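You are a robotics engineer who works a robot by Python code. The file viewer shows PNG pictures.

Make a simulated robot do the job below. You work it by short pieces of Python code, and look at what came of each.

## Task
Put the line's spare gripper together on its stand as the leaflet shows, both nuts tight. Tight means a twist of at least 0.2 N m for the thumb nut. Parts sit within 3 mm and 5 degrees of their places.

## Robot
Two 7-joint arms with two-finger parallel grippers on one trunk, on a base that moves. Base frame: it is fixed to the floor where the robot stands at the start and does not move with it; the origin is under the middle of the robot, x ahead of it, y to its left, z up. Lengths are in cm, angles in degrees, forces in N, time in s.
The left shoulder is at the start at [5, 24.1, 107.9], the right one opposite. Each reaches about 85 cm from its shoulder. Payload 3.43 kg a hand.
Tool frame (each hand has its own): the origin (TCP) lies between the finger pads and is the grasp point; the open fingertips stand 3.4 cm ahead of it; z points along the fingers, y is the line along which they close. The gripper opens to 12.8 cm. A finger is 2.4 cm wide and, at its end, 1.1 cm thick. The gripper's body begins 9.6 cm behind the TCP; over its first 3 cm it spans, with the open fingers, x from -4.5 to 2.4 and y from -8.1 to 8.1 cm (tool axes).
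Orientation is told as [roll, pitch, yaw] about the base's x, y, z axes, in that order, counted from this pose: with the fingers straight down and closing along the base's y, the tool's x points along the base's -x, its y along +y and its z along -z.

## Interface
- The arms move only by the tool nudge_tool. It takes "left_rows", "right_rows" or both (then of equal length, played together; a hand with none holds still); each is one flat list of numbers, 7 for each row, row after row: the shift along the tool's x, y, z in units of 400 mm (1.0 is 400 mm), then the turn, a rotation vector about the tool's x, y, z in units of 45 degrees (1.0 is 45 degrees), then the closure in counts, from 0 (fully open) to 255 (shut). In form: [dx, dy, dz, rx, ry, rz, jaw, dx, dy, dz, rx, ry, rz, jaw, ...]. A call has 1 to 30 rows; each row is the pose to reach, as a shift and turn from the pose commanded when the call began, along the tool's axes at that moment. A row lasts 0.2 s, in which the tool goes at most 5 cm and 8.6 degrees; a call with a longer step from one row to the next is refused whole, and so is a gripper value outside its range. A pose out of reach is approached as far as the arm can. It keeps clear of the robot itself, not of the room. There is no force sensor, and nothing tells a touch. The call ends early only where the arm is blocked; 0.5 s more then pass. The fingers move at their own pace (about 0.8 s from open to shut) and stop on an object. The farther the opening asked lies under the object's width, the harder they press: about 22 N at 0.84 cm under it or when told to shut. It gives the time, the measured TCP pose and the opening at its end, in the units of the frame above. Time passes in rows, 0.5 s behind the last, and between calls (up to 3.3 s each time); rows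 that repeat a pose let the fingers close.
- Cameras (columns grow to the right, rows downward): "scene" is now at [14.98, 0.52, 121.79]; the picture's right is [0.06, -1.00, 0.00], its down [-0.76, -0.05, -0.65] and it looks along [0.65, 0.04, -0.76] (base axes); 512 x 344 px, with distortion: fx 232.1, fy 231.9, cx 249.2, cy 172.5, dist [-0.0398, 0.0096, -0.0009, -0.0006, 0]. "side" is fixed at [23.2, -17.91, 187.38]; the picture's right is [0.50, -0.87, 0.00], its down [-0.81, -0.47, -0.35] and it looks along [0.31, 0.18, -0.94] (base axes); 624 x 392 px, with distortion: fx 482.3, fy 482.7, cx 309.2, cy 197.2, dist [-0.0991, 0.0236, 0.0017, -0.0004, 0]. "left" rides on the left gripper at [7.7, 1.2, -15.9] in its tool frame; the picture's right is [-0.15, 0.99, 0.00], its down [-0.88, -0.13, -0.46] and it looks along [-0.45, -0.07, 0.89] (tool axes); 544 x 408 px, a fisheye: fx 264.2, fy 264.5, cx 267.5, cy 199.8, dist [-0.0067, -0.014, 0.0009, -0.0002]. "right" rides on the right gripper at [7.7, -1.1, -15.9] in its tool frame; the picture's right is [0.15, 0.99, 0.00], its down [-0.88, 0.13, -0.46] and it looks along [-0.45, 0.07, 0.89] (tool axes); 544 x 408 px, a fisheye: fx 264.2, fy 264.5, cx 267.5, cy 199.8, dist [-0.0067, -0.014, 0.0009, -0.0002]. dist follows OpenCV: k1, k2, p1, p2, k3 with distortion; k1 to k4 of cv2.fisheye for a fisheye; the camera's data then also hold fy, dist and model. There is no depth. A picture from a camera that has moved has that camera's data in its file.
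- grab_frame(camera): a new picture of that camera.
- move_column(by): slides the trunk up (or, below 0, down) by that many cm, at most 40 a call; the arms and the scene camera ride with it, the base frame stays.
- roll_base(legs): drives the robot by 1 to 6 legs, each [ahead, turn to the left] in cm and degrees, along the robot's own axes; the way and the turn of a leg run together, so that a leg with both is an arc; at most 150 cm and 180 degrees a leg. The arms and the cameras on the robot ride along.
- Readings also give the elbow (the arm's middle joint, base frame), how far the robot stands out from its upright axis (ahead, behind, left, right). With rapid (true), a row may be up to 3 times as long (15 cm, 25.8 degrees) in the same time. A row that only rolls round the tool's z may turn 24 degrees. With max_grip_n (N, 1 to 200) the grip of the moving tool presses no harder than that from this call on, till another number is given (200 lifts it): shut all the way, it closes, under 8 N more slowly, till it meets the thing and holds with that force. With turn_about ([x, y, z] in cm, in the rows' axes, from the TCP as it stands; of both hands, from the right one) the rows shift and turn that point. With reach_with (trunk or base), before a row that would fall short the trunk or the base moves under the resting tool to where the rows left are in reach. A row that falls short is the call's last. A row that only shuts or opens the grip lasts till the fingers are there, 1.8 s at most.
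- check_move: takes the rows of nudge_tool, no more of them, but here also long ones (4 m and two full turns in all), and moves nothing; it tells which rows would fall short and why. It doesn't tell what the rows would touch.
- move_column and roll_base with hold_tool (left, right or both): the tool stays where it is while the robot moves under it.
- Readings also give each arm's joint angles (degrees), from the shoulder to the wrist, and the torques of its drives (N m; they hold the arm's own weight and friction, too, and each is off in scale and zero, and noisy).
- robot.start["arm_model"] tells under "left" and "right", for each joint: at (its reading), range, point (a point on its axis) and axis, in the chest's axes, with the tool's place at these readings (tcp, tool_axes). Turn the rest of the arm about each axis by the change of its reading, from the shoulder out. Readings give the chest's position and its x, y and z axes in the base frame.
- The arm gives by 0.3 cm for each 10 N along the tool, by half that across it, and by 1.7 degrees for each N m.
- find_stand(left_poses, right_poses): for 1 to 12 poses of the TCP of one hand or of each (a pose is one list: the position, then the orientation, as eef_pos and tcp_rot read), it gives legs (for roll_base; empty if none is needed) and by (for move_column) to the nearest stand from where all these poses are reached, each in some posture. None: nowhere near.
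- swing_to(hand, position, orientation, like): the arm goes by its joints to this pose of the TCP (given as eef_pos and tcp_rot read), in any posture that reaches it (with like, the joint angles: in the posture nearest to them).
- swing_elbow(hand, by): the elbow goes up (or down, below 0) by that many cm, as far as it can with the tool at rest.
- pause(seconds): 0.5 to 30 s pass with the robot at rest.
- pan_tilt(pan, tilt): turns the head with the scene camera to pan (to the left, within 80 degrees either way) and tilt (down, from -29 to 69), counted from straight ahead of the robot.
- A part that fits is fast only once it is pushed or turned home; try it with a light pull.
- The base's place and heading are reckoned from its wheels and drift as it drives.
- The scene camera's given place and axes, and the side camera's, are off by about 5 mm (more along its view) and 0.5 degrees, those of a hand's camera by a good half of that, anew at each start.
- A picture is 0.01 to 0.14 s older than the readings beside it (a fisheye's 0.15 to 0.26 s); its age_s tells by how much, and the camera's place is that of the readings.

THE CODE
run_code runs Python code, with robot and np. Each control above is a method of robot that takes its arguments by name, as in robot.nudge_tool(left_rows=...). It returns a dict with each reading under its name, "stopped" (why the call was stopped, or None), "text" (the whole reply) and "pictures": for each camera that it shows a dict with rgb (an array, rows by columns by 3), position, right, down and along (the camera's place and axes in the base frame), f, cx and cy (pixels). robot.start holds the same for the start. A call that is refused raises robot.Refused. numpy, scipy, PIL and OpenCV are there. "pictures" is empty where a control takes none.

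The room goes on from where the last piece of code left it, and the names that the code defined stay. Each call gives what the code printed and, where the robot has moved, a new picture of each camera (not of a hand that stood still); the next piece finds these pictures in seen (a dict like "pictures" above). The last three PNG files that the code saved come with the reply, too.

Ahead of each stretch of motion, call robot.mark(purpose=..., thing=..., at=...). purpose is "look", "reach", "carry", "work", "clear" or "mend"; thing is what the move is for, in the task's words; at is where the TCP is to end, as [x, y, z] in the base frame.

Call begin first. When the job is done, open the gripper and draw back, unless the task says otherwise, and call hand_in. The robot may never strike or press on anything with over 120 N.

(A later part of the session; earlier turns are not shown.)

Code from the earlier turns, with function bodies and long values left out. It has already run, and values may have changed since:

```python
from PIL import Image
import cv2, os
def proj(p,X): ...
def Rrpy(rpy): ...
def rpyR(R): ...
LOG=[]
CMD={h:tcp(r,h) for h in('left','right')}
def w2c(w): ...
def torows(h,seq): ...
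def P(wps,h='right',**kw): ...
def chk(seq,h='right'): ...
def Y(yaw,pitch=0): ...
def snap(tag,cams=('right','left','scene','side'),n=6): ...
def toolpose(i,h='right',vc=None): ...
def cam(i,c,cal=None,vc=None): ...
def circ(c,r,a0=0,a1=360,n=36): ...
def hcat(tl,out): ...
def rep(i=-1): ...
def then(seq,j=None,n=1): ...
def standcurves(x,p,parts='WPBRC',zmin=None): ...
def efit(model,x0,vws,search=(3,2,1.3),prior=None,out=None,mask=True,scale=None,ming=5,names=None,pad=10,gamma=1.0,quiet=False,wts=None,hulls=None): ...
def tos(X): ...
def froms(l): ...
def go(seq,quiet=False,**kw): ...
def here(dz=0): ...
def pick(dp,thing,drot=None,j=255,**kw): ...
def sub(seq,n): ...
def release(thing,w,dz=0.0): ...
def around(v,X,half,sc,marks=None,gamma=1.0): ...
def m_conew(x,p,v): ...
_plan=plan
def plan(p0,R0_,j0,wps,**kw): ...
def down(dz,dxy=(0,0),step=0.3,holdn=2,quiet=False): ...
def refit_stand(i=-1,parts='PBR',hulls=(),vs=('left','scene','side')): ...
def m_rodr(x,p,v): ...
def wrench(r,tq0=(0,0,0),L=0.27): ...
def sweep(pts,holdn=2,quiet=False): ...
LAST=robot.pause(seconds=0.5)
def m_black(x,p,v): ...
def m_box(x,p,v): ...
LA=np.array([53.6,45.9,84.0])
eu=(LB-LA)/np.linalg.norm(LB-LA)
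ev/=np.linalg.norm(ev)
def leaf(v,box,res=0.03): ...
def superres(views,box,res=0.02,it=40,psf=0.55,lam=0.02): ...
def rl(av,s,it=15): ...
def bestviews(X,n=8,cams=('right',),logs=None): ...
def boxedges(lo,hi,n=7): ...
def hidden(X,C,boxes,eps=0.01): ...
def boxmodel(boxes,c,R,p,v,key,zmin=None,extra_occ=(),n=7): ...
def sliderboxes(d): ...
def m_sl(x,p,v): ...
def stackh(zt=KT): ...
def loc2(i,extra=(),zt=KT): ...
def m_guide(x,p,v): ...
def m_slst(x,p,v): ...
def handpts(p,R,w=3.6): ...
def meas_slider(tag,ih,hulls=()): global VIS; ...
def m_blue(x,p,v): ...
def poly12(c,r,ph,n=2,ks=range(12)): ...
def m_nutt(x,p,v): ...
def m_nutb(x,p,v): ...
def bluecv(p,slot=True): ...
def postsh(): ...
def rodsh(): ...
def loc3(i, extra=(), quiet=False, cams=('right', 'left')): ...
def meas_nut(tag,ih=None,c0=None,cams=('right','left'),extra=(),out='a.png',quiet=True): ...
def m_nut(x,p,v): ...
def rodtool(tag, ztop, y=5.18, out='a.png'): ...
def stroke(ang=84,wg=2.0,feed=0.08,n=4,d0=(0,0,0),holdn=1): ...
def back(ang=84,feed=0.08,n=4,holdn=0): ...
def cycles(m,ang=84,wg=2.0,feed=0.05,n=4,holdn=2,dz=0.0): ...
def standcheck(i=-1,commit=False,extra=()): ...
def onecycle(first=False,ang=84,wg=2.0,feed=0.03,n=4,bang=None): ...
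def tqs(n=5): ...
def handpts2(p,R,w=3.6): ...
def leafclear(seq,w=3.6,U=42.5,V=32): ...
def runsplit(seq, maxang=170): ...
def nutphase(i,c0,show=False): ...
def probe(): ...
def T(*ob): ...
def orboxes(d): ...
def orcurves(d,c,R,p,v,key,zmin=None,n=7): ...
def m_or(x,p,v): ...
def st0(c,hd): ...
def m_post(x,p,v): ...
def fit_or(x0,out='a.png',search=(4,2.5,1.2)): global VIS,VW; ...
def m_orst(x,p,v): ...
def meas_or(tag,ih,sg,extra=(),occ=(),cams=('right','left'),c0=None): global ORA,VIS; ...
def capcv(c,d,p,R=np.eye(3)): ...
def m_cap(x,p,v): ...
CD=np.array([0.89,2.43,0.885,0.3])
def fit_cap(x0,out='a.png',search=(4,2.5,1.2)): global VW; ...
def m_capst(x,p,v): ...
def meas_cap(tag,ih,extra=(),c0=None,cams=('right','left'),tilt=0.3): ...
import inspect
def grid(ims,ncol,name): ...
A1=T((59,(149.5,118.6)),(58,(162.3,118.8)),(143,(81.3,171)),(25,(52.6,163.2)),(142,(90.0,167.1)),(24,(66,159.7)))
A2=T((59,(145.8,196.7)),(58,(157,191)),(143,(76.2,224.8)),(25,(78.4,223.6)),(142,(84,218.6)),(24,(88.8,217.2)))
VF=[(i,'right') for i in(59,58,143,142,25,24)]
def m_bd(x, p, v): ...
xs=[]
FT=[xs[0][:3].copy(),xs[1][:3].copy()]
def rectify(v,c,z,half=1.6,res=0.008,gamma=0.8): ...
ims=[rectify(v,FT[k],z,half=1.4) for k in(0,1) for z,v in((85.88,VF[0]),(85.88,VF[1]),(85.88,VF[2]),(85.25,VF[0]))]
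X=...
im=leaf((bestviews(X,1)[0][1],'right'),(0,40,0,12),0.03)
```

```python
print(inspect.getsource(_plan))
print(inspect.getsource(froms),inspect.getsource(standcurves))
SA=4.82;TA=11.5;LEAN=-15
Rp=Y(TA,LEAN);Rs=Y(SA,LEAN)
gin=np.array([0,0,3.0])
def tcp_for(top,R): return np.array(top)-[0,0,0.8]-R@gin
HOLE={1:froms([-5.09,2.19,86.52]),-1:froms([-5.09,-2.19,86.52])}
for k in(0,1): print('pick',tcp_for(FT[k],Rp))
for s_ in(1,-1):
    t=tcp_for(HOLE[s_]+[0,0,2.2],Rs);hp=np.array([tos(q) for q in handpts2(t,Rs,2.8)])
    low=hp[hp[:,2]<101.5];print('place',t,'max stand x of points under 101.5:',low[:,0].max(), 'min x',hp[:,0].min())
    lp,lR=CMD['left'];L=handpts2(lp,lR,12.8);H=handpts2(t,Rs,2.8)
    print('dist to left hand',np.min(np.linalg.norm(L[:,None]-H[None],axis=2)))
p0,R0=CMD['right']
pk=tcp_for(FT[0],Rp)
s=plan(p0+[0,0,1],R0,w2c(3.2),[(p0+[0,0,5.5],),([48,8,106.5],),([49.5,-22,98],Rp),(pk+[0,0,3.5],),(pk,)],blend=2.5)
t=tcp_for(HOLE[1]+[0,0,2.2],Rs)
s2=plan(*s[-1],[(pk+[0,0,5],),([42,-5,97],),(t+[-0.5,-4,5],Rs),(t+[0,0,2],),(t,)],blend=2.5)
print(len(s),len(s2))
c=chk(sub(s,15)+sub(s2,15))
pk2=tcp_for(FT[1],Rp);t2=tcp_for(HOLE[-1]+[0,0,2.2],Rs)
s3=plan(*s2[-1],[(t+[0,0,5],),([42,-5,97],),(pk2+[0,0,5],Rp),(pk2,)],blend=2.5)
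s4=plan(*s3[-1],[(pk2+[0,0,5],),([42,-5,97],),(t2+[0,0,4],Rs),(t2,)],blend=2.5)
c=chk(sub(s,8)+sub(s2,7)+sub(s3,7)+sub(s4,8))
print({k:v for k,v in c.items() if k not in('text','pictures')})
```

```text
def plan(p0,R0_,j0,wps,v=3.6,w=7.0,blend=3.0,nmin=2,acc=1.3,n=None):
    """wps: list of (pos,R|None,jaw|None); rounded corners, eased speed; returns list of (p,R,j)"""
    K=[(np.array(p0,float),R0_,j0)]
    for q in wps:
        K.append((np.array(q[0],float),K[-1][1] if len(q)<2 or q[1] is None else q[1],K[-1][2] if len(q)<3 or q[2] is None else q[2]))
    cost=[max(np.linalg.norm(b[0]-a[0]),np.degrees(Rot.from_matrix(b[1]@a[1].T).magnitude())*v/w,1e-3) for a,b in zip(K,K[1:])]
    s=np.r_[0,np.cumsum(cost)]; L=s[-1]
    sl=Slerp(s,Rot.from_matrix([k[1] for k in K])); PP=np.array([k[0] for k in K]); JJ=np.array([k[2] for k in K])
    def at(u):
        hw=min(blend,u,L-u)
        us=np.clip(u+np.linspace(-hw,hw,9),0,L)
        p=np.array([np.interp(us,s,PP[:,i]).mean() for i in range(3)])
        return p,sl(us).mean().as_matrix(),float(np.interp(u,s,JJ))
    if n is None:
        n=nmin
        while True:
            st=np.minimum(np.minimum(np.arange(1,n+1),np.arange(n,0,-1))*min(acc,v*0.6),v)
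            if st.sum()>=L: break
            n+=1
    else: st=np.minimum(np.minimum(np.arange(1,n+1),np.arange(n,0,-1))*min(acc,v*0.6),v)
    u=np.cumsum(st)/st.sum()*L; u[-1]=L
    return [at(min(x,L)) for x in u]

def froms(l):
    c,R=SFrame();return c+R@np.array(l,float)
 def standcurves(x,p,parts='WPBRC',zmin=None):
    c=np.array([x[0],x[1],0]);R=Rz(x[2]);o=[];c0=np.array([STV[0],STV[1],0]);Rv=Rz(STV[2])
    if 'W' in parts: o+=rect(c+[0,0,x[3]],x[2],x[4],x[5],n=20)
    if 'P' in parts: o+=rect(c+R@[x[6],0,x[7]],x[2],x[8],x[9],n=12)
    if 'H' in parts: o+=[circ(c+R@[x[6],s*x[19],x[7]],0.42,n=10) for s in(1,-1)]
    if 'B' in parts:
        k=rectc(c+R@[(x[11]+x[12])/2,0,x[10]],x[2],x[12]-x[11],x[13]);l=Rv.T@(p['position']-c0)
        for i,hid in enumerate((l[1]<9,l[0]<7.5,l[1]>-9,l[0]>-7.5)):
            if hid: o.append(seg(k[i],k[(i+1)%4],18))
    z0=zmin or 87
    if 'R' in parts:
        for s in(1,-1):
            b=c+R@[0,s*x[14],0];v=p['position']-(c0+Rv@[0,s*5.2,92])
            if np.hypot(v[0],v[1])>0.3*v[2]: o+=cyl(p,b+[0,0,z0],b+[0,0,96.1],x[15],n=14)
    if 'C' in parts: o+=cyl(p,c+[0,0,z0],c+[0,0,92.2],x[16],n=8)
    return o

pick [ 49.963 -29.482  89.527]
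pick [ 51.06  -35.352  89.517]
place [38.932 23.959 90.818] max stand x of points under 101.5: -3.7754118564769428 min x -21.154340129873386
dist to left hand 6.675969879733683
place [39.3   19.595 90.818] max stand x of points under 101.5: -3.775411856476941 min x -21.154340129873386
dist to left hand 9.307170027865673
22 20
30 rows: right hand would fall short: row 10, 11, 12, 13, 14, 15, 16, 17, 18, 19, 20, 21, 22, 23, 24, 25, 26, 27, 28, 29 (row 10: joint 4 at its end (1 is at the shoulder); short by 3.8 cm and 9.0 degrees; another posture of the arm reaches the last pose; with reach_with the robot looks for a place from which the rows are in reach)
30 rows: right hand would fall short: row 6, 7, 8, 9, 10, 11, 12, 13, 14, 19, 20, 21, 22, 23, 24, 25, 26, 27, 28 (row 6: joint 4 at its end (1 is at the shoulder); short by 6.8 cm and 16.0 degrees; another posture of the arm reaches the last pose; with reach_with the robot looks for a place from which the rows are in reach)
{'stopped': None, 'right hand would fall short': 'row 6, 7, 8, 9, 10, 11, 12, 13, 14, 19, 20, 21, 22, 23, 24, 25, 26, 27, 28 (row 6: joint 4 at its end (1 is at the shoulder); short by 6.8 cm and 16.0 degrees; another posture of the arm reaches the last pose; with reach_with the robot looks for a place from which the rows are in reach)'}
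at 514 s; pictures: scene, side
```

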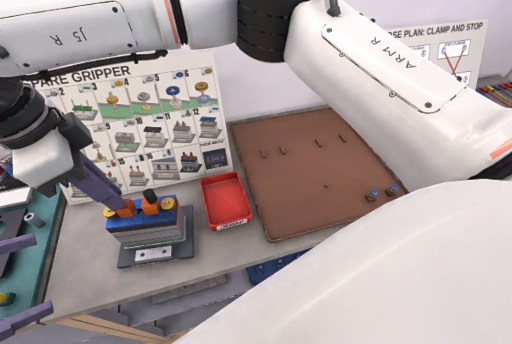

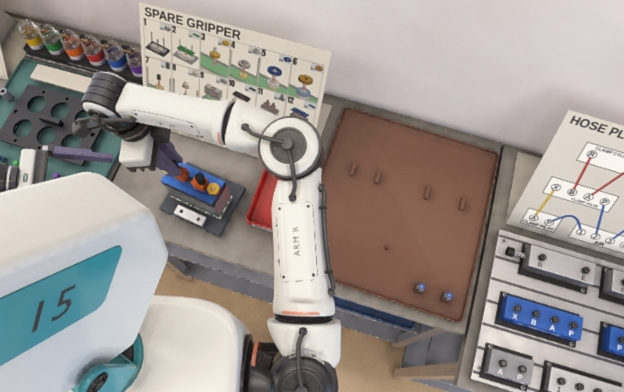

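```python
print({k:v for k,v in LAST.items() if k not in('text','pictures')})
def trial(ps,lean,dy=6.7):
    Rp=Y(ps+dy,lean);Rs=Y(ps,lean)
    pk=tcp_for(FT[0],Rp);pk2=tcp_for(FT[1],Rp);t=tcp_for(HOLE[1]+[0,0,2.2],Rs);t2=tcp_for(HOLE[-1]+[0,0,2.2],Rs)
    s=plan(p0+[0,0,1],R0,w2c(3.2),[(p0+[0,0,5.5],),([50,8,106.5],),([51,-22,97],Rp),(pk+[0,0,3.5],),(pk,)],blend=2.5)
    s2=plan(*s[-1],[(pk+[0,0,3.5],),([49,-8,94],),([41,8,94],),(t+[-0.5,-4,3],Rs),(t+[0,0,2],),(t,)],blend=2.5)
    s3=plan(*s2[-1],[(t+[0,0,3],),([41,8,94],),([49,-8,94],),(pk2+[0,0,3.5],Rp),(pk2,)],blend=2.5)
    s4=plan(*s3[-1],[(pk2+[0,0,3.5],),([49,-8,94],),([41,8,94],),(t2+[0,0,3],Rs),(t2,)],blend=2.5)
    c=robot.check_move(right_rows=torows('right',sub(s,8)+sub(s2,7)+sub(s3,7)+sub(s4,8)))
    hp=np.array([tos(q) for q in handpts2(t,Rs,2.8)]);low=hp[hp[:,2]<101.5]
    print(ps,lean,'far edge %.1f'%low[:,0].max(),c['text'][:200])
for ps in(4.8,-15,-30):
    for lean in(-4,-7,-10):
        trial(ps,lean)
```

```text
{'stopped': None, 'time': 513.6, 'left_eef_pos': [33.43, 39.5, 95.53], 'left_tcp_rot': [-1.1, 65.0, 124.0], 'left_gripper_width': 12.8, 'left_joint angles': [71.6, 77.0, -94.2, 104.3, -26.1, 49.8, -96.5], 'left_joint torques': [6.32, 2.15, 8.0, 1.65, 0.66, 0.24, -0.03], 'left_elbow': [-6.84, 55.7, 116.37], 'right_eef_pos': [44.57, 25.72, 102.38], 'right_tcp_rot': [0.5, -8.3, -60.8], 'right_gripper_width': 1.67, 'right_joint angles': [104.0, -0.1, -96.3, 76.8, -77.5, 95.2, -15.2], 'right_joint torques': [4.41, -0.25, 0.19, -0.17, 0.08, -1.17, 0.03], 'right_elbow': [48.25, -0.84, 126.54], "right joints allow a turn about the tool's z of": [190.0, -150.0], 'trunk travel left (down, up)': [-36.2, 3.9], 'robot x, y, heading': [7.04, 2.13, 28.1], 'stands out': [50.9, 28.0, 59.9, 29.2], 'chest position':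 [6.95, 1.67, 119.22], 'chest axes': [[0.8794, 0.476, 0.0017], [-0.476, 0.8794, 0.0003], [-0.0014, -0.0011, 1.0]], 'head pan, tilt': [-33.1, 50.0]}
4.8 -4 far edge 0.7 every row is in reach
4.8 -7 far edge -1.1 right hand would fall short: row 10, 11, 12, 13, 20, 21, 25, 26, 27, 28 (row 10: joint 4 at its end (1 is at the shoulder); short by 2.8 cm and 0.0 degrees; another posture of the arm reaches the last
4.8 -10 far edge -1.7 right hand would fall short: row 7, 8, 10, 11, 12, 13, 14, 15, 16, 17, 18, 19, 20, 21, 25, 26, 27, 28, 29, 30 (row 7: joint 4 at its end (1 is at the shoulder); short by 9.8 cm and 3.0 degrees; anothe
-15 -4 far edge 0.7 every row is in reach
-15 -7 far edge -0.4 every row is in reach
-15 -10 far edge -1.0 right hand would fall short: row 7, 10, 11, 12, 13, 20, 21, 25, 26, 27 (row 7: joint 4 at its end (1 is at the shoulder); short by 4.6 cm and 2.0 degrees; another posture of the arm reaches the last p
-30 -4 far edge 0.8 every row is in reach
-30 -7 far edge 0.3 every row is in reach
-30 -10 far edge -0.2 every row is in reach
at 514 s; pictures: scene, side
```

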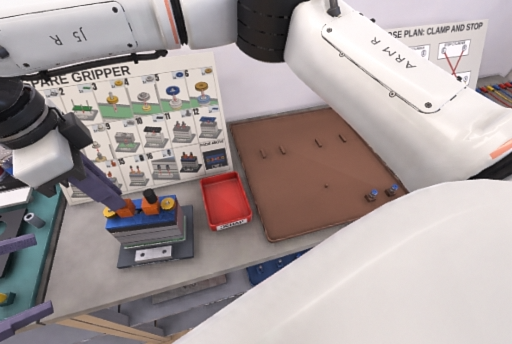

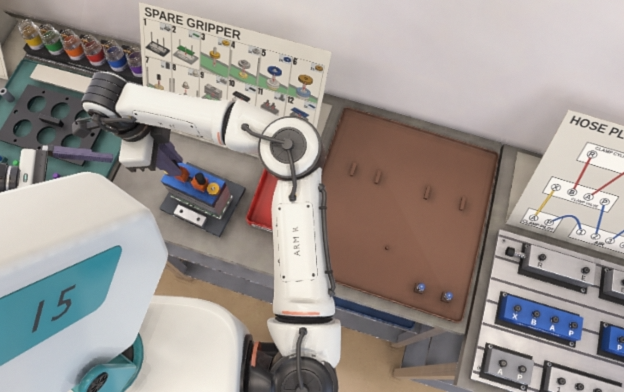

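```python
for lean in(0,-4,-7,-10,-15):
    Rs=Y(4.8,lean);t=tcp_for(HOLE[1]+[0,0,2.2],Rs)
    e=tos(t+Rs@[-4.5,0,-9.6]);hp=np.array([tos(q) for q in handpts2(t,Rs,2.8)]);low=hp[hp[:,2]<101.5]
    print(lean,tos(t),'body edge',e,'argmax',low[low[:,0].argmax()])
print(Y(4.8,-7))
print(robot.start['arm_model']['right'])
```

```text
0 [-5.312  2.567 90.888] body edge [ -3.801  -0.085 101.041] argmax [  1.657   3.063 101.051]
-4 [-5.519  2.567 90.865] body edge [ -4.719  -0.085 101.099] argmax [  0.724   3.063 101.49 ]
-7 [-5.672  2.567 90.839] body edge [ -5.409  -0.084 101.101] argmax [ -1.081   5.035 101.304]
-10 [-5.824  2.567 90.804] body edge [ -6.099  -0.084 101.066] argmax [-1.746  2.635 88.089]
-15 [-6.073  2.567 90.729] body edge [ -7.241  -0.084 100.928] argmax [-1.773  2.635 88.38 ]
[[-0.543  0.815  0.204]
 [ 0.814  0.57  -0.109]
 [-0.205  0.107 -0.973]]
{'at': [-7.43, 137.82, 51.16, 104.01, -32.36, 104.19, -131.7], 'range': [[-66.0, 170.0], [-23.0, 147.0], [-147.0, 147.0], [2.0, 144.0], [-164.0, 164.0], [-115.0, 115.0], [-172.0, 172.0]], 'point': [[5.0, -17.67, 0.0], [5.0, -24.11, 0.0], [5.89, -30.36, 6.83], [9.35, -43.78, 23.65], [16.07, -37.86, 27.66], [29.24, -23.12, 32.69], [29.25, -23.12, 27.19]], 'axis': [[0.0, -1.0, 0.0], [-0.9916, 0.0, 0.1293], [0.0958, -0.6715, 0.7348], [-0.7179, 0.4648, 0.5183], [0.6458, 0.7226, 0.2465], [-0.7455, 0.6665, -0.0005], [0.0013, 0.0007, -1.0]], 'slides': [False, False, False, False, False, False, False], 'tcp': [29.27, -23.11, 9.09], 'tool_axes': [[-1.0, 0.0018, -0.0013], [0.0018, 1.0, 0.0007], [0.0013, 0.0007, -1.0]]}
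at 514 s; pictures: none, as the robot has not moved
```

```python
R0=np.diag([-1.,1.,-1.])
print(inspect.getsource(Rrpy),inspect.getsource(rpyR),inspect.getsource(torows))
import types
def names(co):
    s=set(co.co_names)
    for k in co.co_consts:
        if isinstance(k,types.CodeType): s|=names(k)
    return s
used={}
for k,v in list(globals().items()):
    if isinstance(v,types.FunctionType):
        for n in names(v.__code__):
            if n in globals() and not isinstance(globals()[n],(types.FunctionType,types.ModuleType,type)): used.setdefault(n,[]).append(k)
for n,u in sorted(used.items()): print(n,u[:6])
print(rpyR(CMD['right'][1]))
```

```text
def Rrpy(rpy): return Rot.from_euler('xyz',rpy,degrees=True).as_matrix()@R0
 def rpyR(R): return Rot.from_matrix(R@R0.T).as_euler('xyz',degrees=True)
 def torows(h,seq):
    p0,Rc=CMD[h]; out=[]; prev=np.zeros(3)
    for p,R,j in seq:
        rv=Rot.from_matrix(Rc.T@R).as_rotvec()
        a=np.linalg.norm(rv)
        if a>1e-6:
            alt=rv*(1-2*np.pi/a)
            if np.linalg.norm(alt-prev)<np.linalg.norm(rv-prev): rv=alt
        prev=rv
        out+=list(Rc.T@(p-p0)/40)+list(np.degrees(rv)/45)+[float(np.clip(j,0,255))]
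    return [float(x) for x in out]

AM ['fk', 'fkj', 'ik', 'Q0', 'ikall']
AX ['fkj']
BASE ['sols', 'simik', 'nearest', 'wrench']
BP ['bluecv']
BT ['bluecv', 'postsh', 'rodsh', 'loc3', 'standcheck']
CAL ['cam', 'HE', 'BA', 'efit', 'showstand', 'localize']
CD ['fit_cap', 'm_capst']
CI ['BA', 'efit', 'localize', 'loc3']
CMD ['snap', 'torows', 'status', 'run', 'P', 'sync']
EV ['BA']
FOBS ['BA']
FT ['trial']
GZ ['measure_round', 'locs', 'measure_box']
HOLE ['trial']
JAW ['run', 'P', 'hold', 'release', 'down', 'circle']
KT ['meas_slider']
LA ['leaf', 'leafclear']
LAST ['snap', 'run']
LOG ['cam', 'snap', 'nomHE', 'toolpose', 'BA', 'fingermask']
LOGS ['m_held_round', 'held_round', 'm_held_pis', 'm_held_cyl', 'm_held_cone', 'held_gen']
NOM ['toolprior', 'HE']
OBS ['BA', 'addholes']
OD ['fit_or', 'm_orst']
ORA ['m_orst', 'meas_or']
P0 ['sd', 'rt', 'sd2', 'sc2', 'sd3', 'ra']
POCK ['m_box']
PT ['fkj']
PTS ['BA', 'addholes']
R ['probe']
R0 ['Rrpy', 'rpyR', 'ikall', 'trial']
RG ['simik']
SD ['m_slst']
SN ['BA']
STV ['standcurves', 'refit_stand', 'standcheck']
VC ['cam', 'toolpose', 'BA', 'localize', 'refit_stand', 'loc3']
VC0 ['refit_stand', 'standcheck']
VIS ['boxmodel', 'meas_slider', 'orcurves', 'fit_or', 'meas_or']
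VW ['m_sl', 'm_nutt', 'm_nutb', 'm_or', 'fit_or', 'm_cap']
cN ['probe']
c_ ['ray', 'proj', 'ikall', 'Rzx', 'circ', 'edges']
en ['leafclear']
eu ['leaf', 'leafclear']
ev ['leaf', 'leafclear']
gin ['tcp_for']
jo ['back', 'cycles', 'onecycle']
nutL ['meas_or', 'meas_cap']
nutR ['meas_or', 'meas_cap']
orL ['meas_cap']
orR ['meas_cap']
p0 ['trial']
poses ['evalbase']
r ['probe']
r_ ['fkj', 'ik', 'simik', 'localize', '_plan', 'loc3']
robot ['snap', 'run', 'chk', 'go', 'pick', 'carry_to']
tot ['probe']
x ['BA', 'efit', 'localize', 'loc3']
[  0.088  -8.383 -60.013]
at 514 s; pictures: none, as the robot has not moved
```

```python
def trial(ps,lean,dy=6.7):
    pc,Rc=CMD['right']
    Rp=Y(ps+dy,lean);Rs=Y(ps,lean)
    pk=tcp_for(FT[0],Rp);pk2=tcp_for(FT[1],Rp);t=tcp_for(HOLE[1]+[0,0,2.2],Rs);t2=tcp_for(HOLE[-1]+[0,0,2.2],Rs)
    v1=[53,-10,94];v2=[43,8,94]
    s=plan(pc+[0,0,1],Rc,w2c(3.2),[(pc+[0,0,5.5],),([52,8,106.5],),([54,-20,98],),(pk+[0,0,3.5],Rp),(pk,)],blend=2.5)
    s2=plan(*s[-1],[(pk+[0,0,3.5],),(v1,),(v2,Rs),(t+[-0.5,-6,3],Rs),(t+[0,0,2],),(t,)],blend=2.5)
    s3=plan(*s2[-1],[(t+[0,0,3],),(v2,),(v1,Rp),(pk2+[0,0,3.5],Rp),(pk2,)],blend=2.5)
    s4=plan(*s3[-1],[(pk2+[0,0,3.5],),(v1,),(v2,Rs),(t2+[0,0,3],Rs),(t2,)],blend=2.5)
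    c=robot.check_move(right_rows=torows('right',sub(s,8)+sub(s2,7)+sub(s3,7)+sub(s4,8)))
    e=tos(t+Rs@[-4.5,0,-9.6])
    print(ps,lean,dy,'body edge',e.round(1),c['text'][:170])
for lean in(-6,-8,-10,-12): trial(4.8,lean)
for lean in(-10,-14): trial(4.8,lean,6.7-60);trial(4.8,lean,6.7-120)
```

```text
4.8 -6 6.7 body edge [ -1.9   2.2 100.9] every row is in reach
4.8 -8 6.7 body edge [ -2.4   2.2 101. ] every row is in reach
4.8 -10 6.7 body edge [ -2.8   2.2 101.1] every row is in reach
4.8 -12 6.7 body edge [ -3.3   2.2 101.2] every row is in reach
4.8 -10 -53.3 body edge [ -2.8   2.2 101.1] every row is in reach
4.8 -10 -113.3 body edge [ -2.8   2.2 101.1] every row is in reach
4.8 -14 -53.3 body edge [ -3.8   2.2 101.2] every row is in reach
4.8 -14 -113.3 body edge [ -3.8   2.2 101.2] every row is in reach
at 514 s; pictures: scene, side
```

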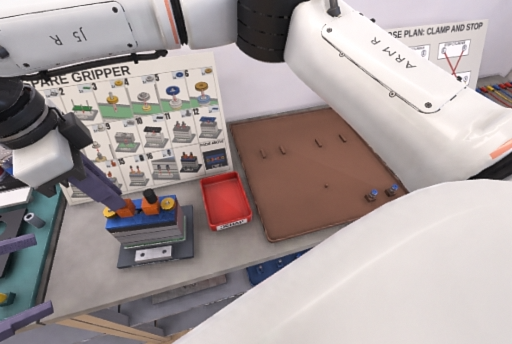

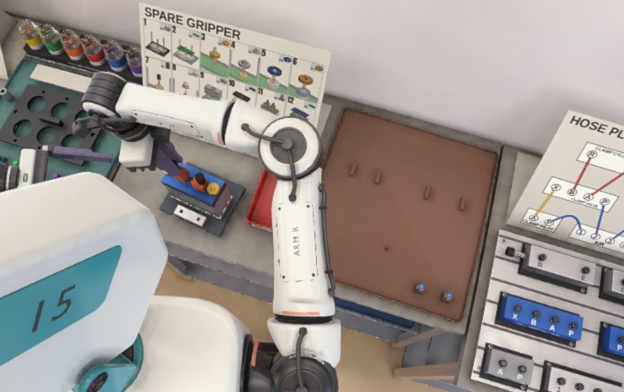

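```python
LEAN=-10;Rp=Y(TA,LEAN);Rs=Y(SA,LEAN)
release("left cap",3.2,dz=1.05)
pk=tcp_for(FT[0],Rp)
robot.mark(purpose="reach",thing="first fitting",at=list(pk))
s=P([(here(5.0),),([51,10,106.5],),([54,-19,98],Y(0,-8)),(pk+[0,0,4.0],Rp),(pk+[0,0,1.6],)],blend=2.0)
# the lift out from the cap must be straight
for q in s[:5]: print(q[0]-CMD['right'][0],rpyR(q[1]))
s+=plan(*s[-1],[(pk+[0,0,1.0],)],n=1)
print(len(s))
r=go(then(s,n=2))
snap('over fitting 1')
i=len(LOG)-1
def m_bd2(x,p,v):
    c=np.array(x[:3]);d=p['position']-c;a=np.degrees(np.arctan2(d[1],d[0]))
    return [circ(c,0.58,a+80,a+280,16),circ(c,0.22,0,360,10)]
x=efit(m_bd2,FT[0],[(i,'right')],prior=[1,1,.03],out='a.png',search=(5,2.5,1.3),ming=2.5,pad=30,gamma=0.8)
tp,tR=toolpose(i);print('in tool',tR.T@(x-[0,0,0.8]-tp),'minus tcp',x-tp);rep()
```

```text
[0.    0.    1.266] [  0.088  -8.383 -60.013]
[ 0.046 -0.113  3.672] [  0.088  -8.383 -60.013]
[ 0.871 -2.132  4.922] [  0.088  -8.383 -60.013]
[ 2.196 -5.376  4.803] [  0.088  -8.383 -60.013]
[ 3.521 -8.62   4.683] [  0.088  -8.383 -60.013]
22
right t=519.4 pos [ 49.97 -29.66  90.94] rot [0.2, -10.2, 11.0] w 3.17 err [-0.243 -0.229  0.357] [ 0.232 -0.158 -0.465] 
   q [100.9, 125.2, -108.5, 134.6, -105.9, 78.6, -151.5] tq [-0.65, -1.85, 5.78, 0.83, -0.05, -0.06, 0.07] elb [21.16, -47.5, 115.77] chestz 119.52  
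log 156 over fitting 1
 [ 50.804 -29.209  87.433] +- [0.023 0.013 0.03 ] rms px 0.23 n 29
in tool [-0.051  0.187  4.334] minus tcp [ 0.763  0.348 -3.456]
tool [ 50.041 -29.557  90.889] [  0.104 -10.166  11.072] minus cmd [-0.172 -0.126  0.306] [ 0.133 -0.142 -0.409]
at 519 s; pictures: scene, right, side, a.png
```

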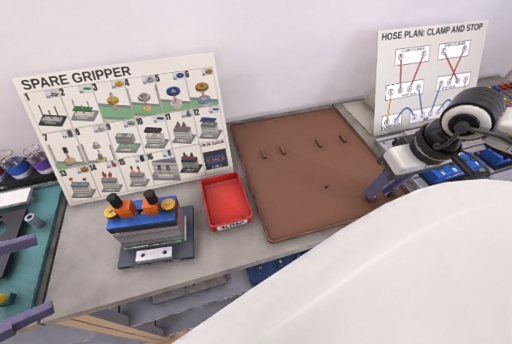

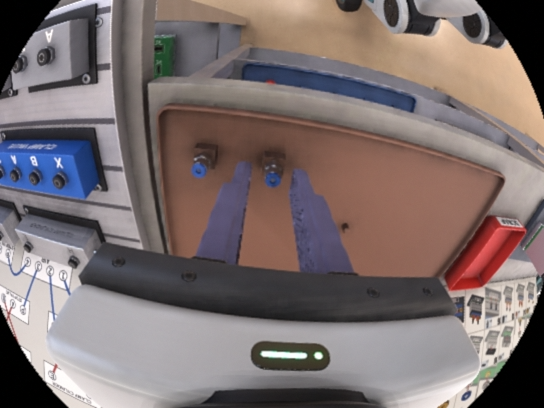

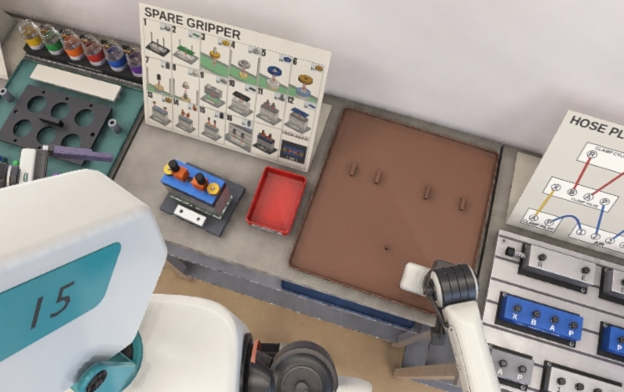

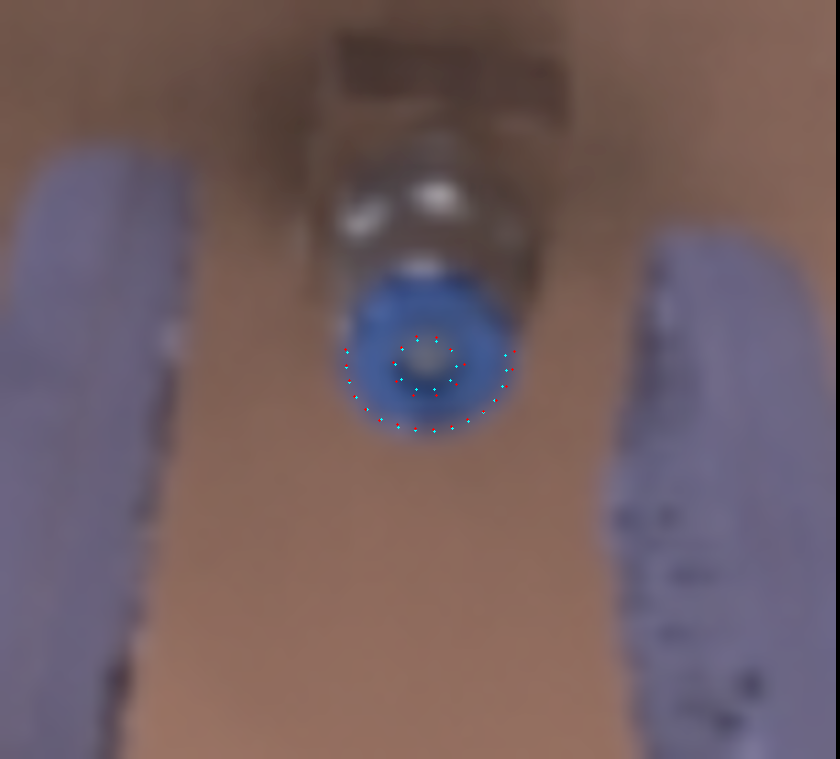

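```python
FM=[x.copy(),None]
dp=(x-[0,0,0.8]-tp)-tR@gin;print(dp)
dp[:2]*=0.8
r=pick(dp,"first fitting",drot=[0,0,0.3])
snap('fitting 1 gripped');i=len(LOG)-1
def fit_top(x0,zs=0.03,search=(3,2,1.3)):
    i=len(LOG)-1
    x=efit(m_bd2,x0,[(i,'right')],prior=[1,1,zs],out='a.png',search=search,ming=2.5,pad=22,gamma=0.7)
    tp,tR=toolpose(i);print('top in tool',tR.T@(x-tp),'minus tcp',x-tp);rep();return x
x=fit_top(FM[0])
Image.fromarray(around((i,'left'),froms([0,0,97]),60,7,gamma=0.8)).save('b.png')
```

```text
[ 0.244  0.241 -1.304]
right t=520.9 pos [ 50.17 -29.54  89.6 ] rot [0.1, -10.0, 11.4] w 1.48 err [-0.238 -0.302  0.32 ] [ 0.096  0.02  -0.383] 
   q [100.2, 124.2, -111.0, 133.8, -107.6, 76.2, -151.1] tq [-0.45, -2.41, 5.47, 0.64, -0.06, -0.16, -0.02] elb [22.05, -47.98, 115.89] chestz 119.52  
log 157 fitting 1 gripped
 [ 50.777 -29.323  87.436] +- [0.023 0.018 0.03 ] rms px 0.18 n 21
top in tool [-0.207  0.006  2.247] minus tcp [ 0.582  0.127 -2.177]
tool [ 50.195 -29.45   89.612] [  0.087 -10.036  11.454] minus cmd [-0.213 -0.212  0.333] [ 0.091 -0.018 -0.331]
at 521 s; pictures: scene, right, side, a.png, b.png
```

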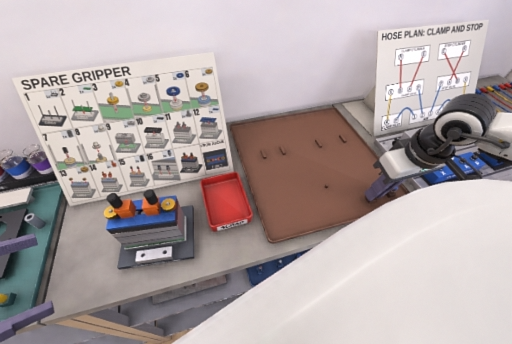

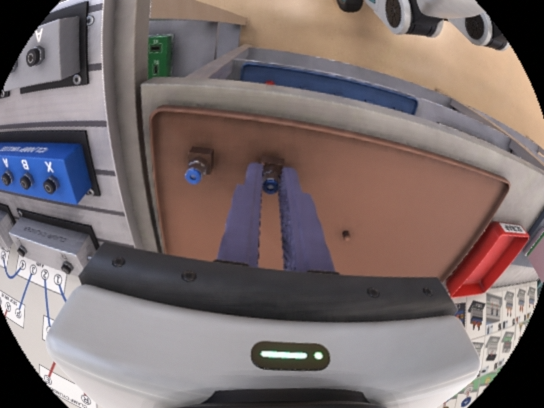

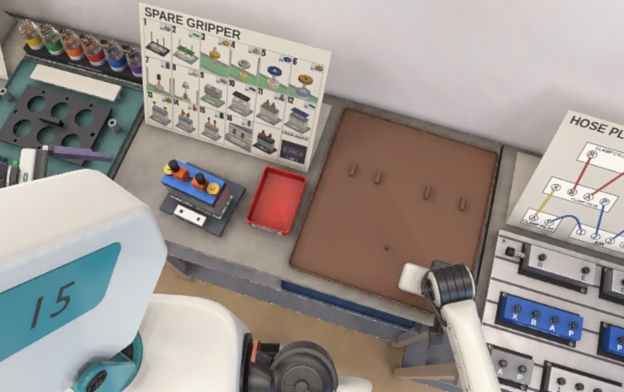

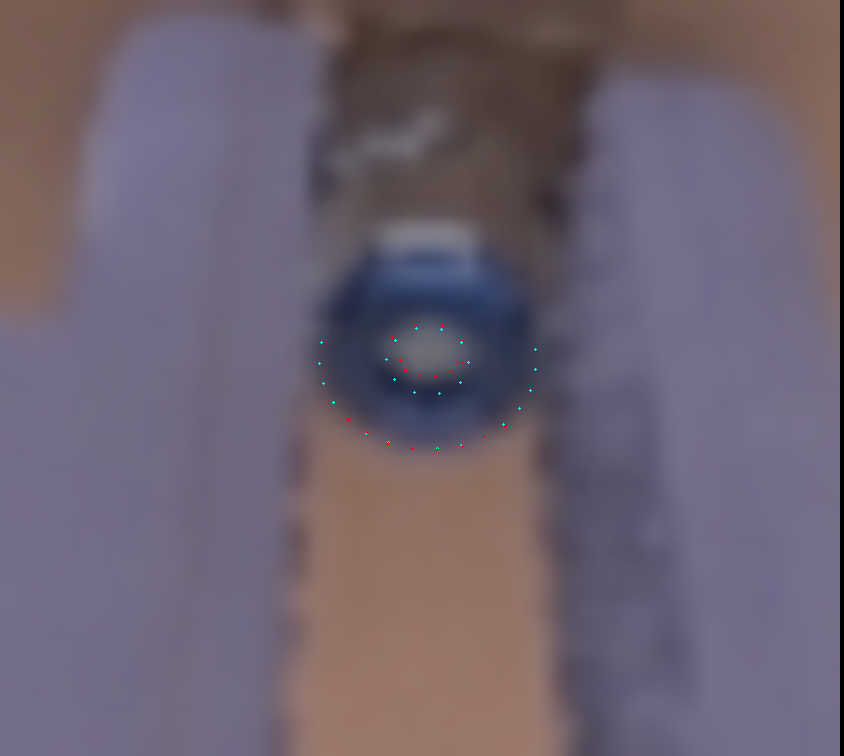

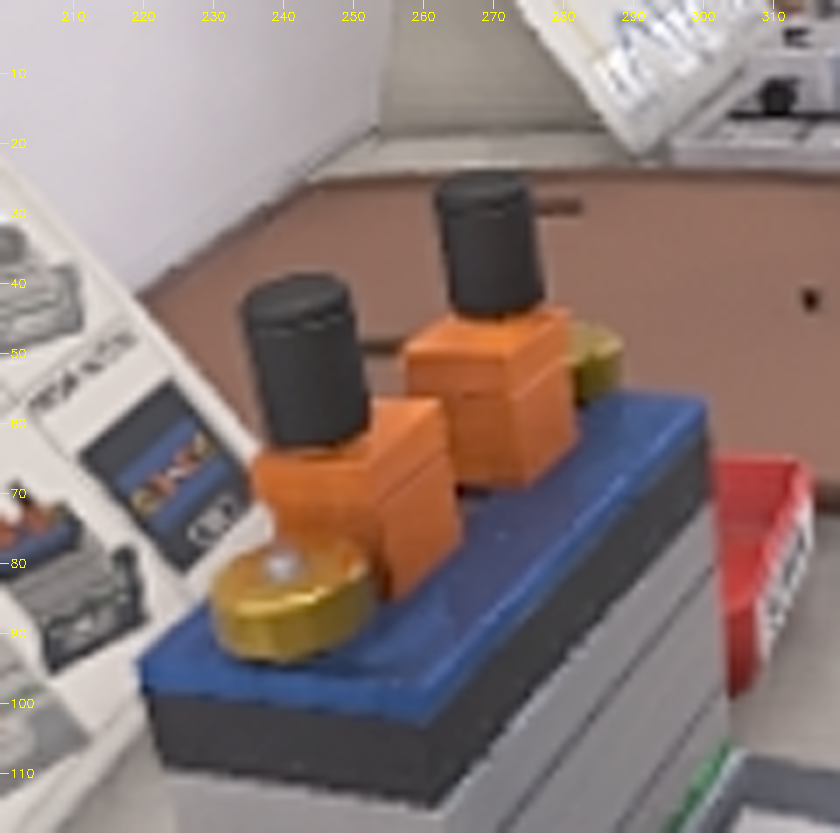

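```python
g=robot.grab_frame(camera='right');print({k:v for k,v in g.items() if k not in('pictures',)})
tp,tR=toolpose(i)
mk_=[np.array([tp+tR@[x_,s_*w_/2,z_] for x_,z_ in((1.2,0),(1.2,3.62),(-1.2,3.62),(-1.2,0))]) for s_ in(1,-1) for w_ in(1.48,)]
a=around((i,'right'),x-[0,0,1],30,13,gamma=0.6)
b=around((i,'right'),x-[0,0,1],30,13,marks=mk_+[circ(x-[0,0,dz],r_,0,359.9)[0] for dz,r_ in((0.3,0.62),(1.55,0.62),(2.18,0.75))],gamma=0.6)
hcat([a,b],'a.png')
```

```text
{'stopped': None, 'text': 'taken', 'taken': ''}
at 521 s; pictures: a.png
```

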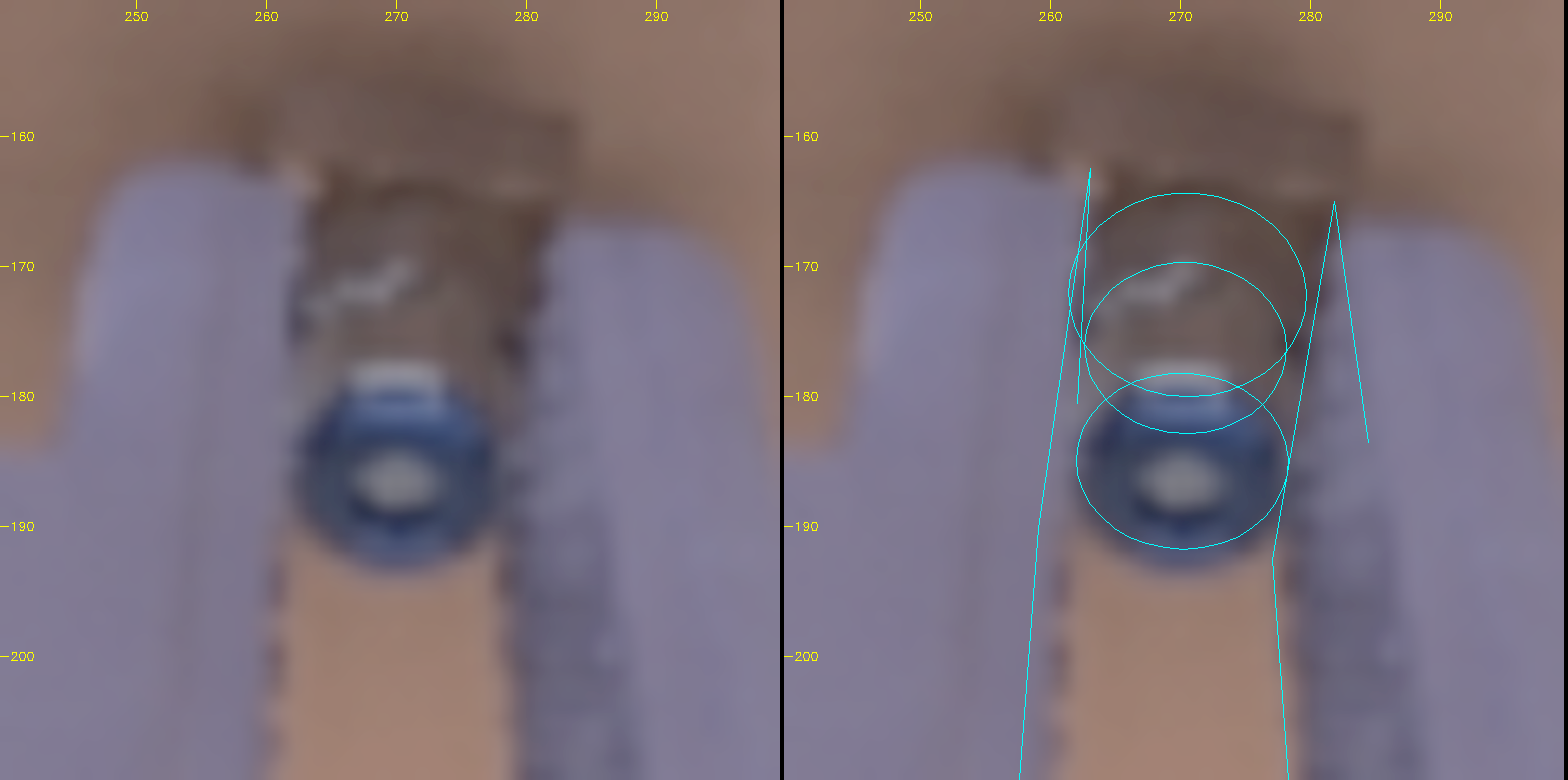

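```python
def hexpts(c,Rr,z,ph=11.5):
    a=np.radians(ph+60*np.arange(7));return np.c_[c[0]+Rr*np.cos(a),c[1]+Rr*np.sin(a),np.full(7,z)]
def hexmarks(c,Rr,z0,z1,rb,zb,ph=11.5):
    return [hexpts(c,Rr,z0,ph)[[5,0,1,2,3]],hexpts(c,Rr,z1,ph)[[5,0,1,2,3]],circ([c[0],c[1],zb],rb,-40,140)[0]]
ims=[around(v,FT[0]-[0,0,1.1],17,13,marks=hexmarks(FT[0],0.85,85.24,86.05,0.63,87.05),gamma=0.7) for v in VF]
grid(ims,3,'a.png')
ims=[around((j,'right'),FT[1]-[0,0,1.1],20,17,gamma=0.6) for j in(156,157)]+[around((j,'right'),FT[1]-[0,0,1.1],20,17,marks=[hexpts(FT[1]+[.05,.08,0],.85,z) for z in(85.24,86.05)]+[circ(FT[1]+[.05,.08,0],.58,0,359.9)[0]],gamma=0.6) for j in(156,157)]
grid(ims,2,'b.png');print(CD)
```

```text
[0.89  2.43  0.885 0.3  ]
at 521 s; pictures: a.png, b.png
```

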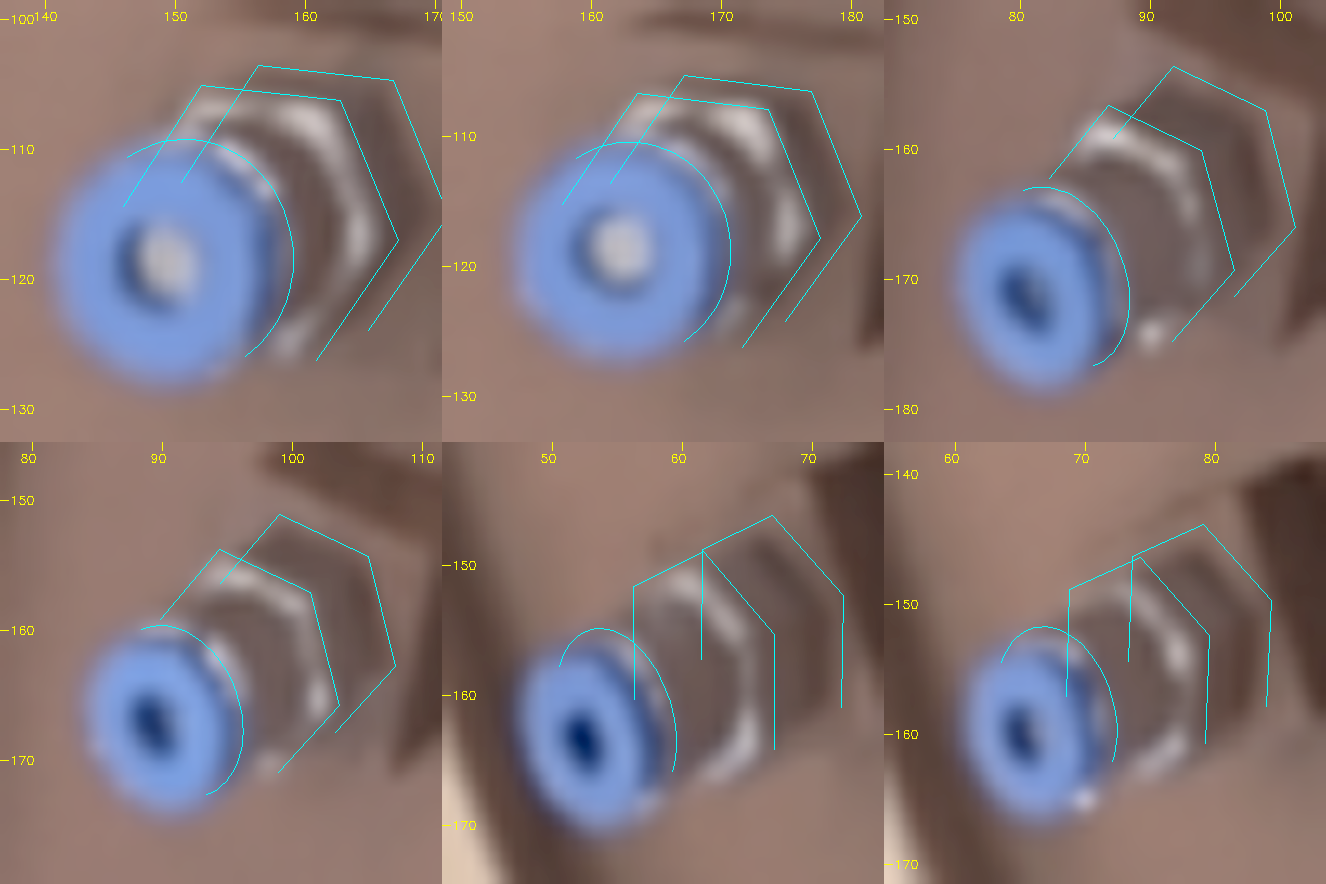

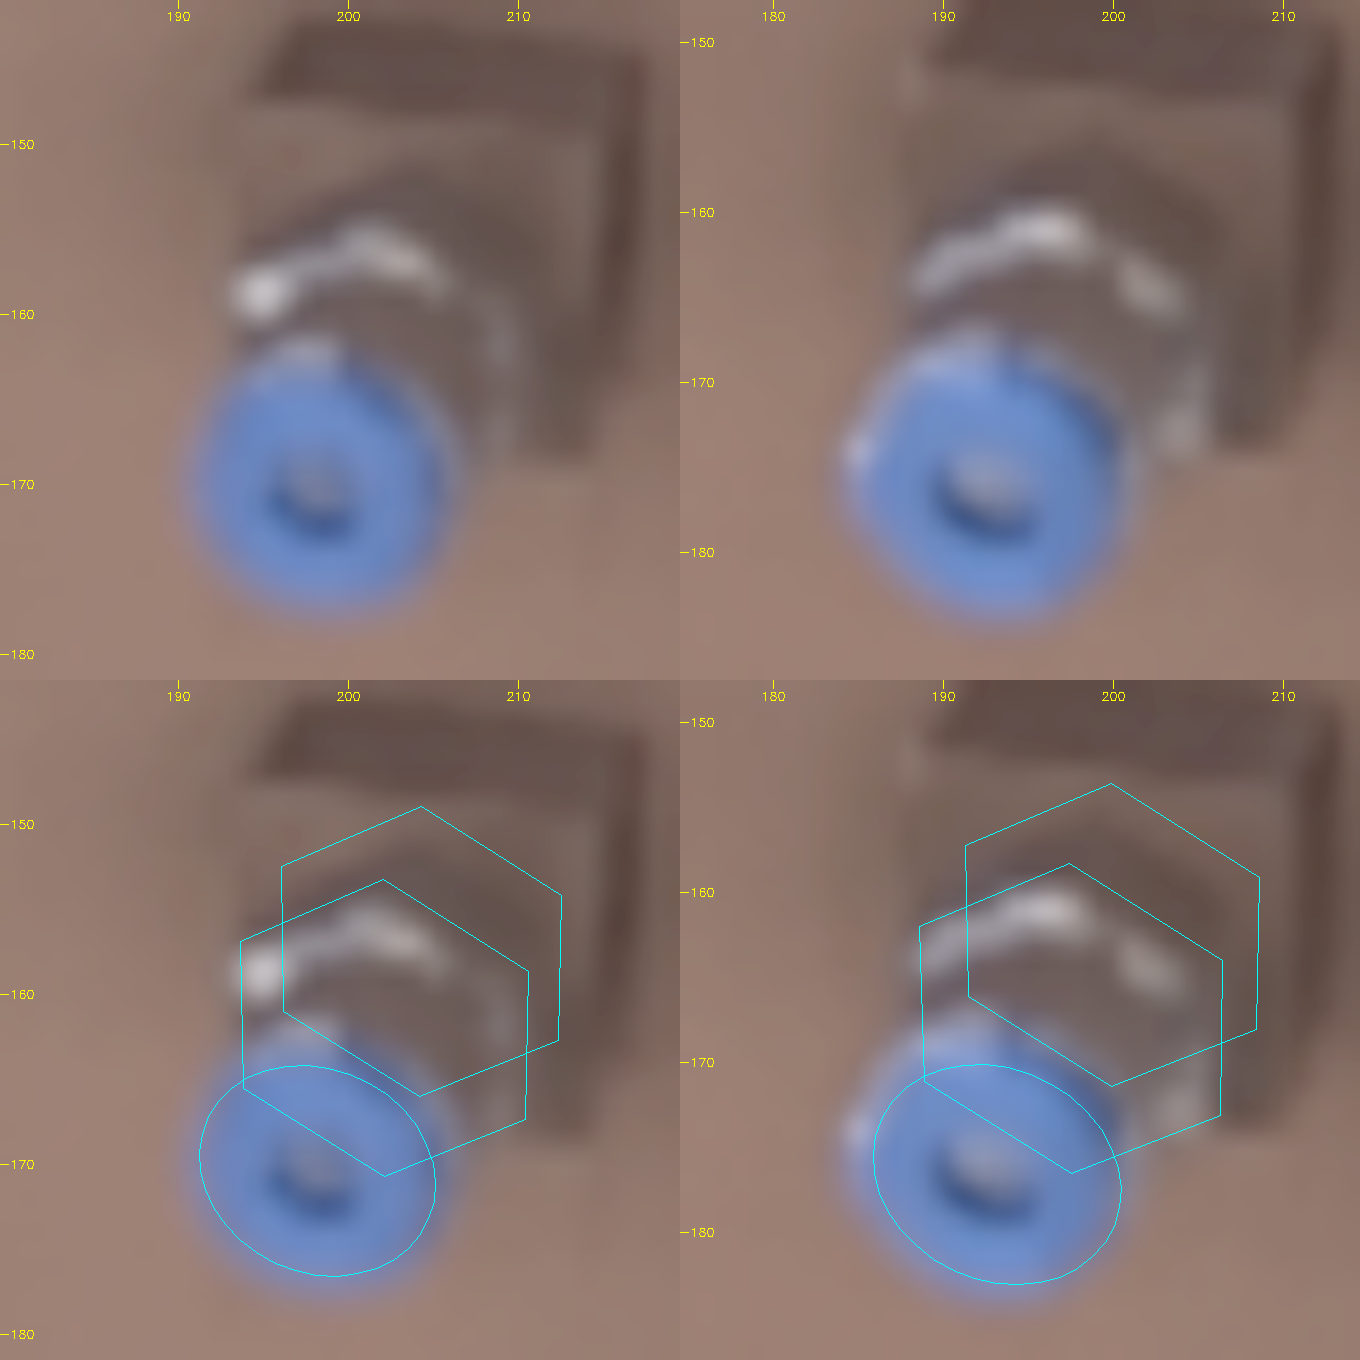

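```python
ihf=tR.T@(x-tp);axf=tR.T@np.array([0,0,1.])
t=tcp_for(HOLE[1]+[0,0,2.2],Rs)
robot.mark(purpose="carry",thing="first fitting to the port block's left hole",at=list(t))
r=go(then(P([(here(2.6),)],v=1.0,acc=0.5),n=2))
snap('fitting 1 lifted');i=len(LOG)-1;tp,tR=toolpose(i)
x=fit_top(tp+tR@ihf);print(ihf)
a=around((i,'right'),x-[0,0,1.6],30,13,gamma=0.6)
b=around((i,'right'),x-[0,0,1.6],30,13,marks=[hexpts(x,0.78,x[2]-dz) for dz in(1.27,2.0)]+[circ(x-[0,0,dz],r_,0,359.9)[0] for dz,r_ in((3.2,0.38),)],gamma=0.6)
hcat([a,b],'b.png')
```

```text
right t=522.2 pos [ 50.05 -29.58  92.17] rot [0.0, -10.3, 11.5] w 1.48 err [-0.358 -0.342  0.29 ] [ 0.061 -0.294 -0.3  ] 
   q [100.2, 124.8, -104.3, 135.3, -103.1, 81.0, -151.5] tq [-0.79, -1.9, 5.34, 0.27, -0.08, -0.2, -0.01] elb [21.71, -47.73, 115.54] chestz 119.09  
log 158 fitting 1 lifted
 [ 50.729 -29.342  89.906] +- [0.023 0.019 0.03 ] rms px 0.16 n 20
top in tool [-0.25  -0.004  2.257] minus tcp [ 0.638  0.125 -2.176]
tool [ 50.091 -29.467  92.082] [ -0.024 -10.317  11.518] minus cmd [-0.317 -0.229  0.202] [ 0.04  -0.315 -0.286]
[-0.207  0.006  2.247]
at 522 s; pictures: scene, right, side, a.png, b.png
```

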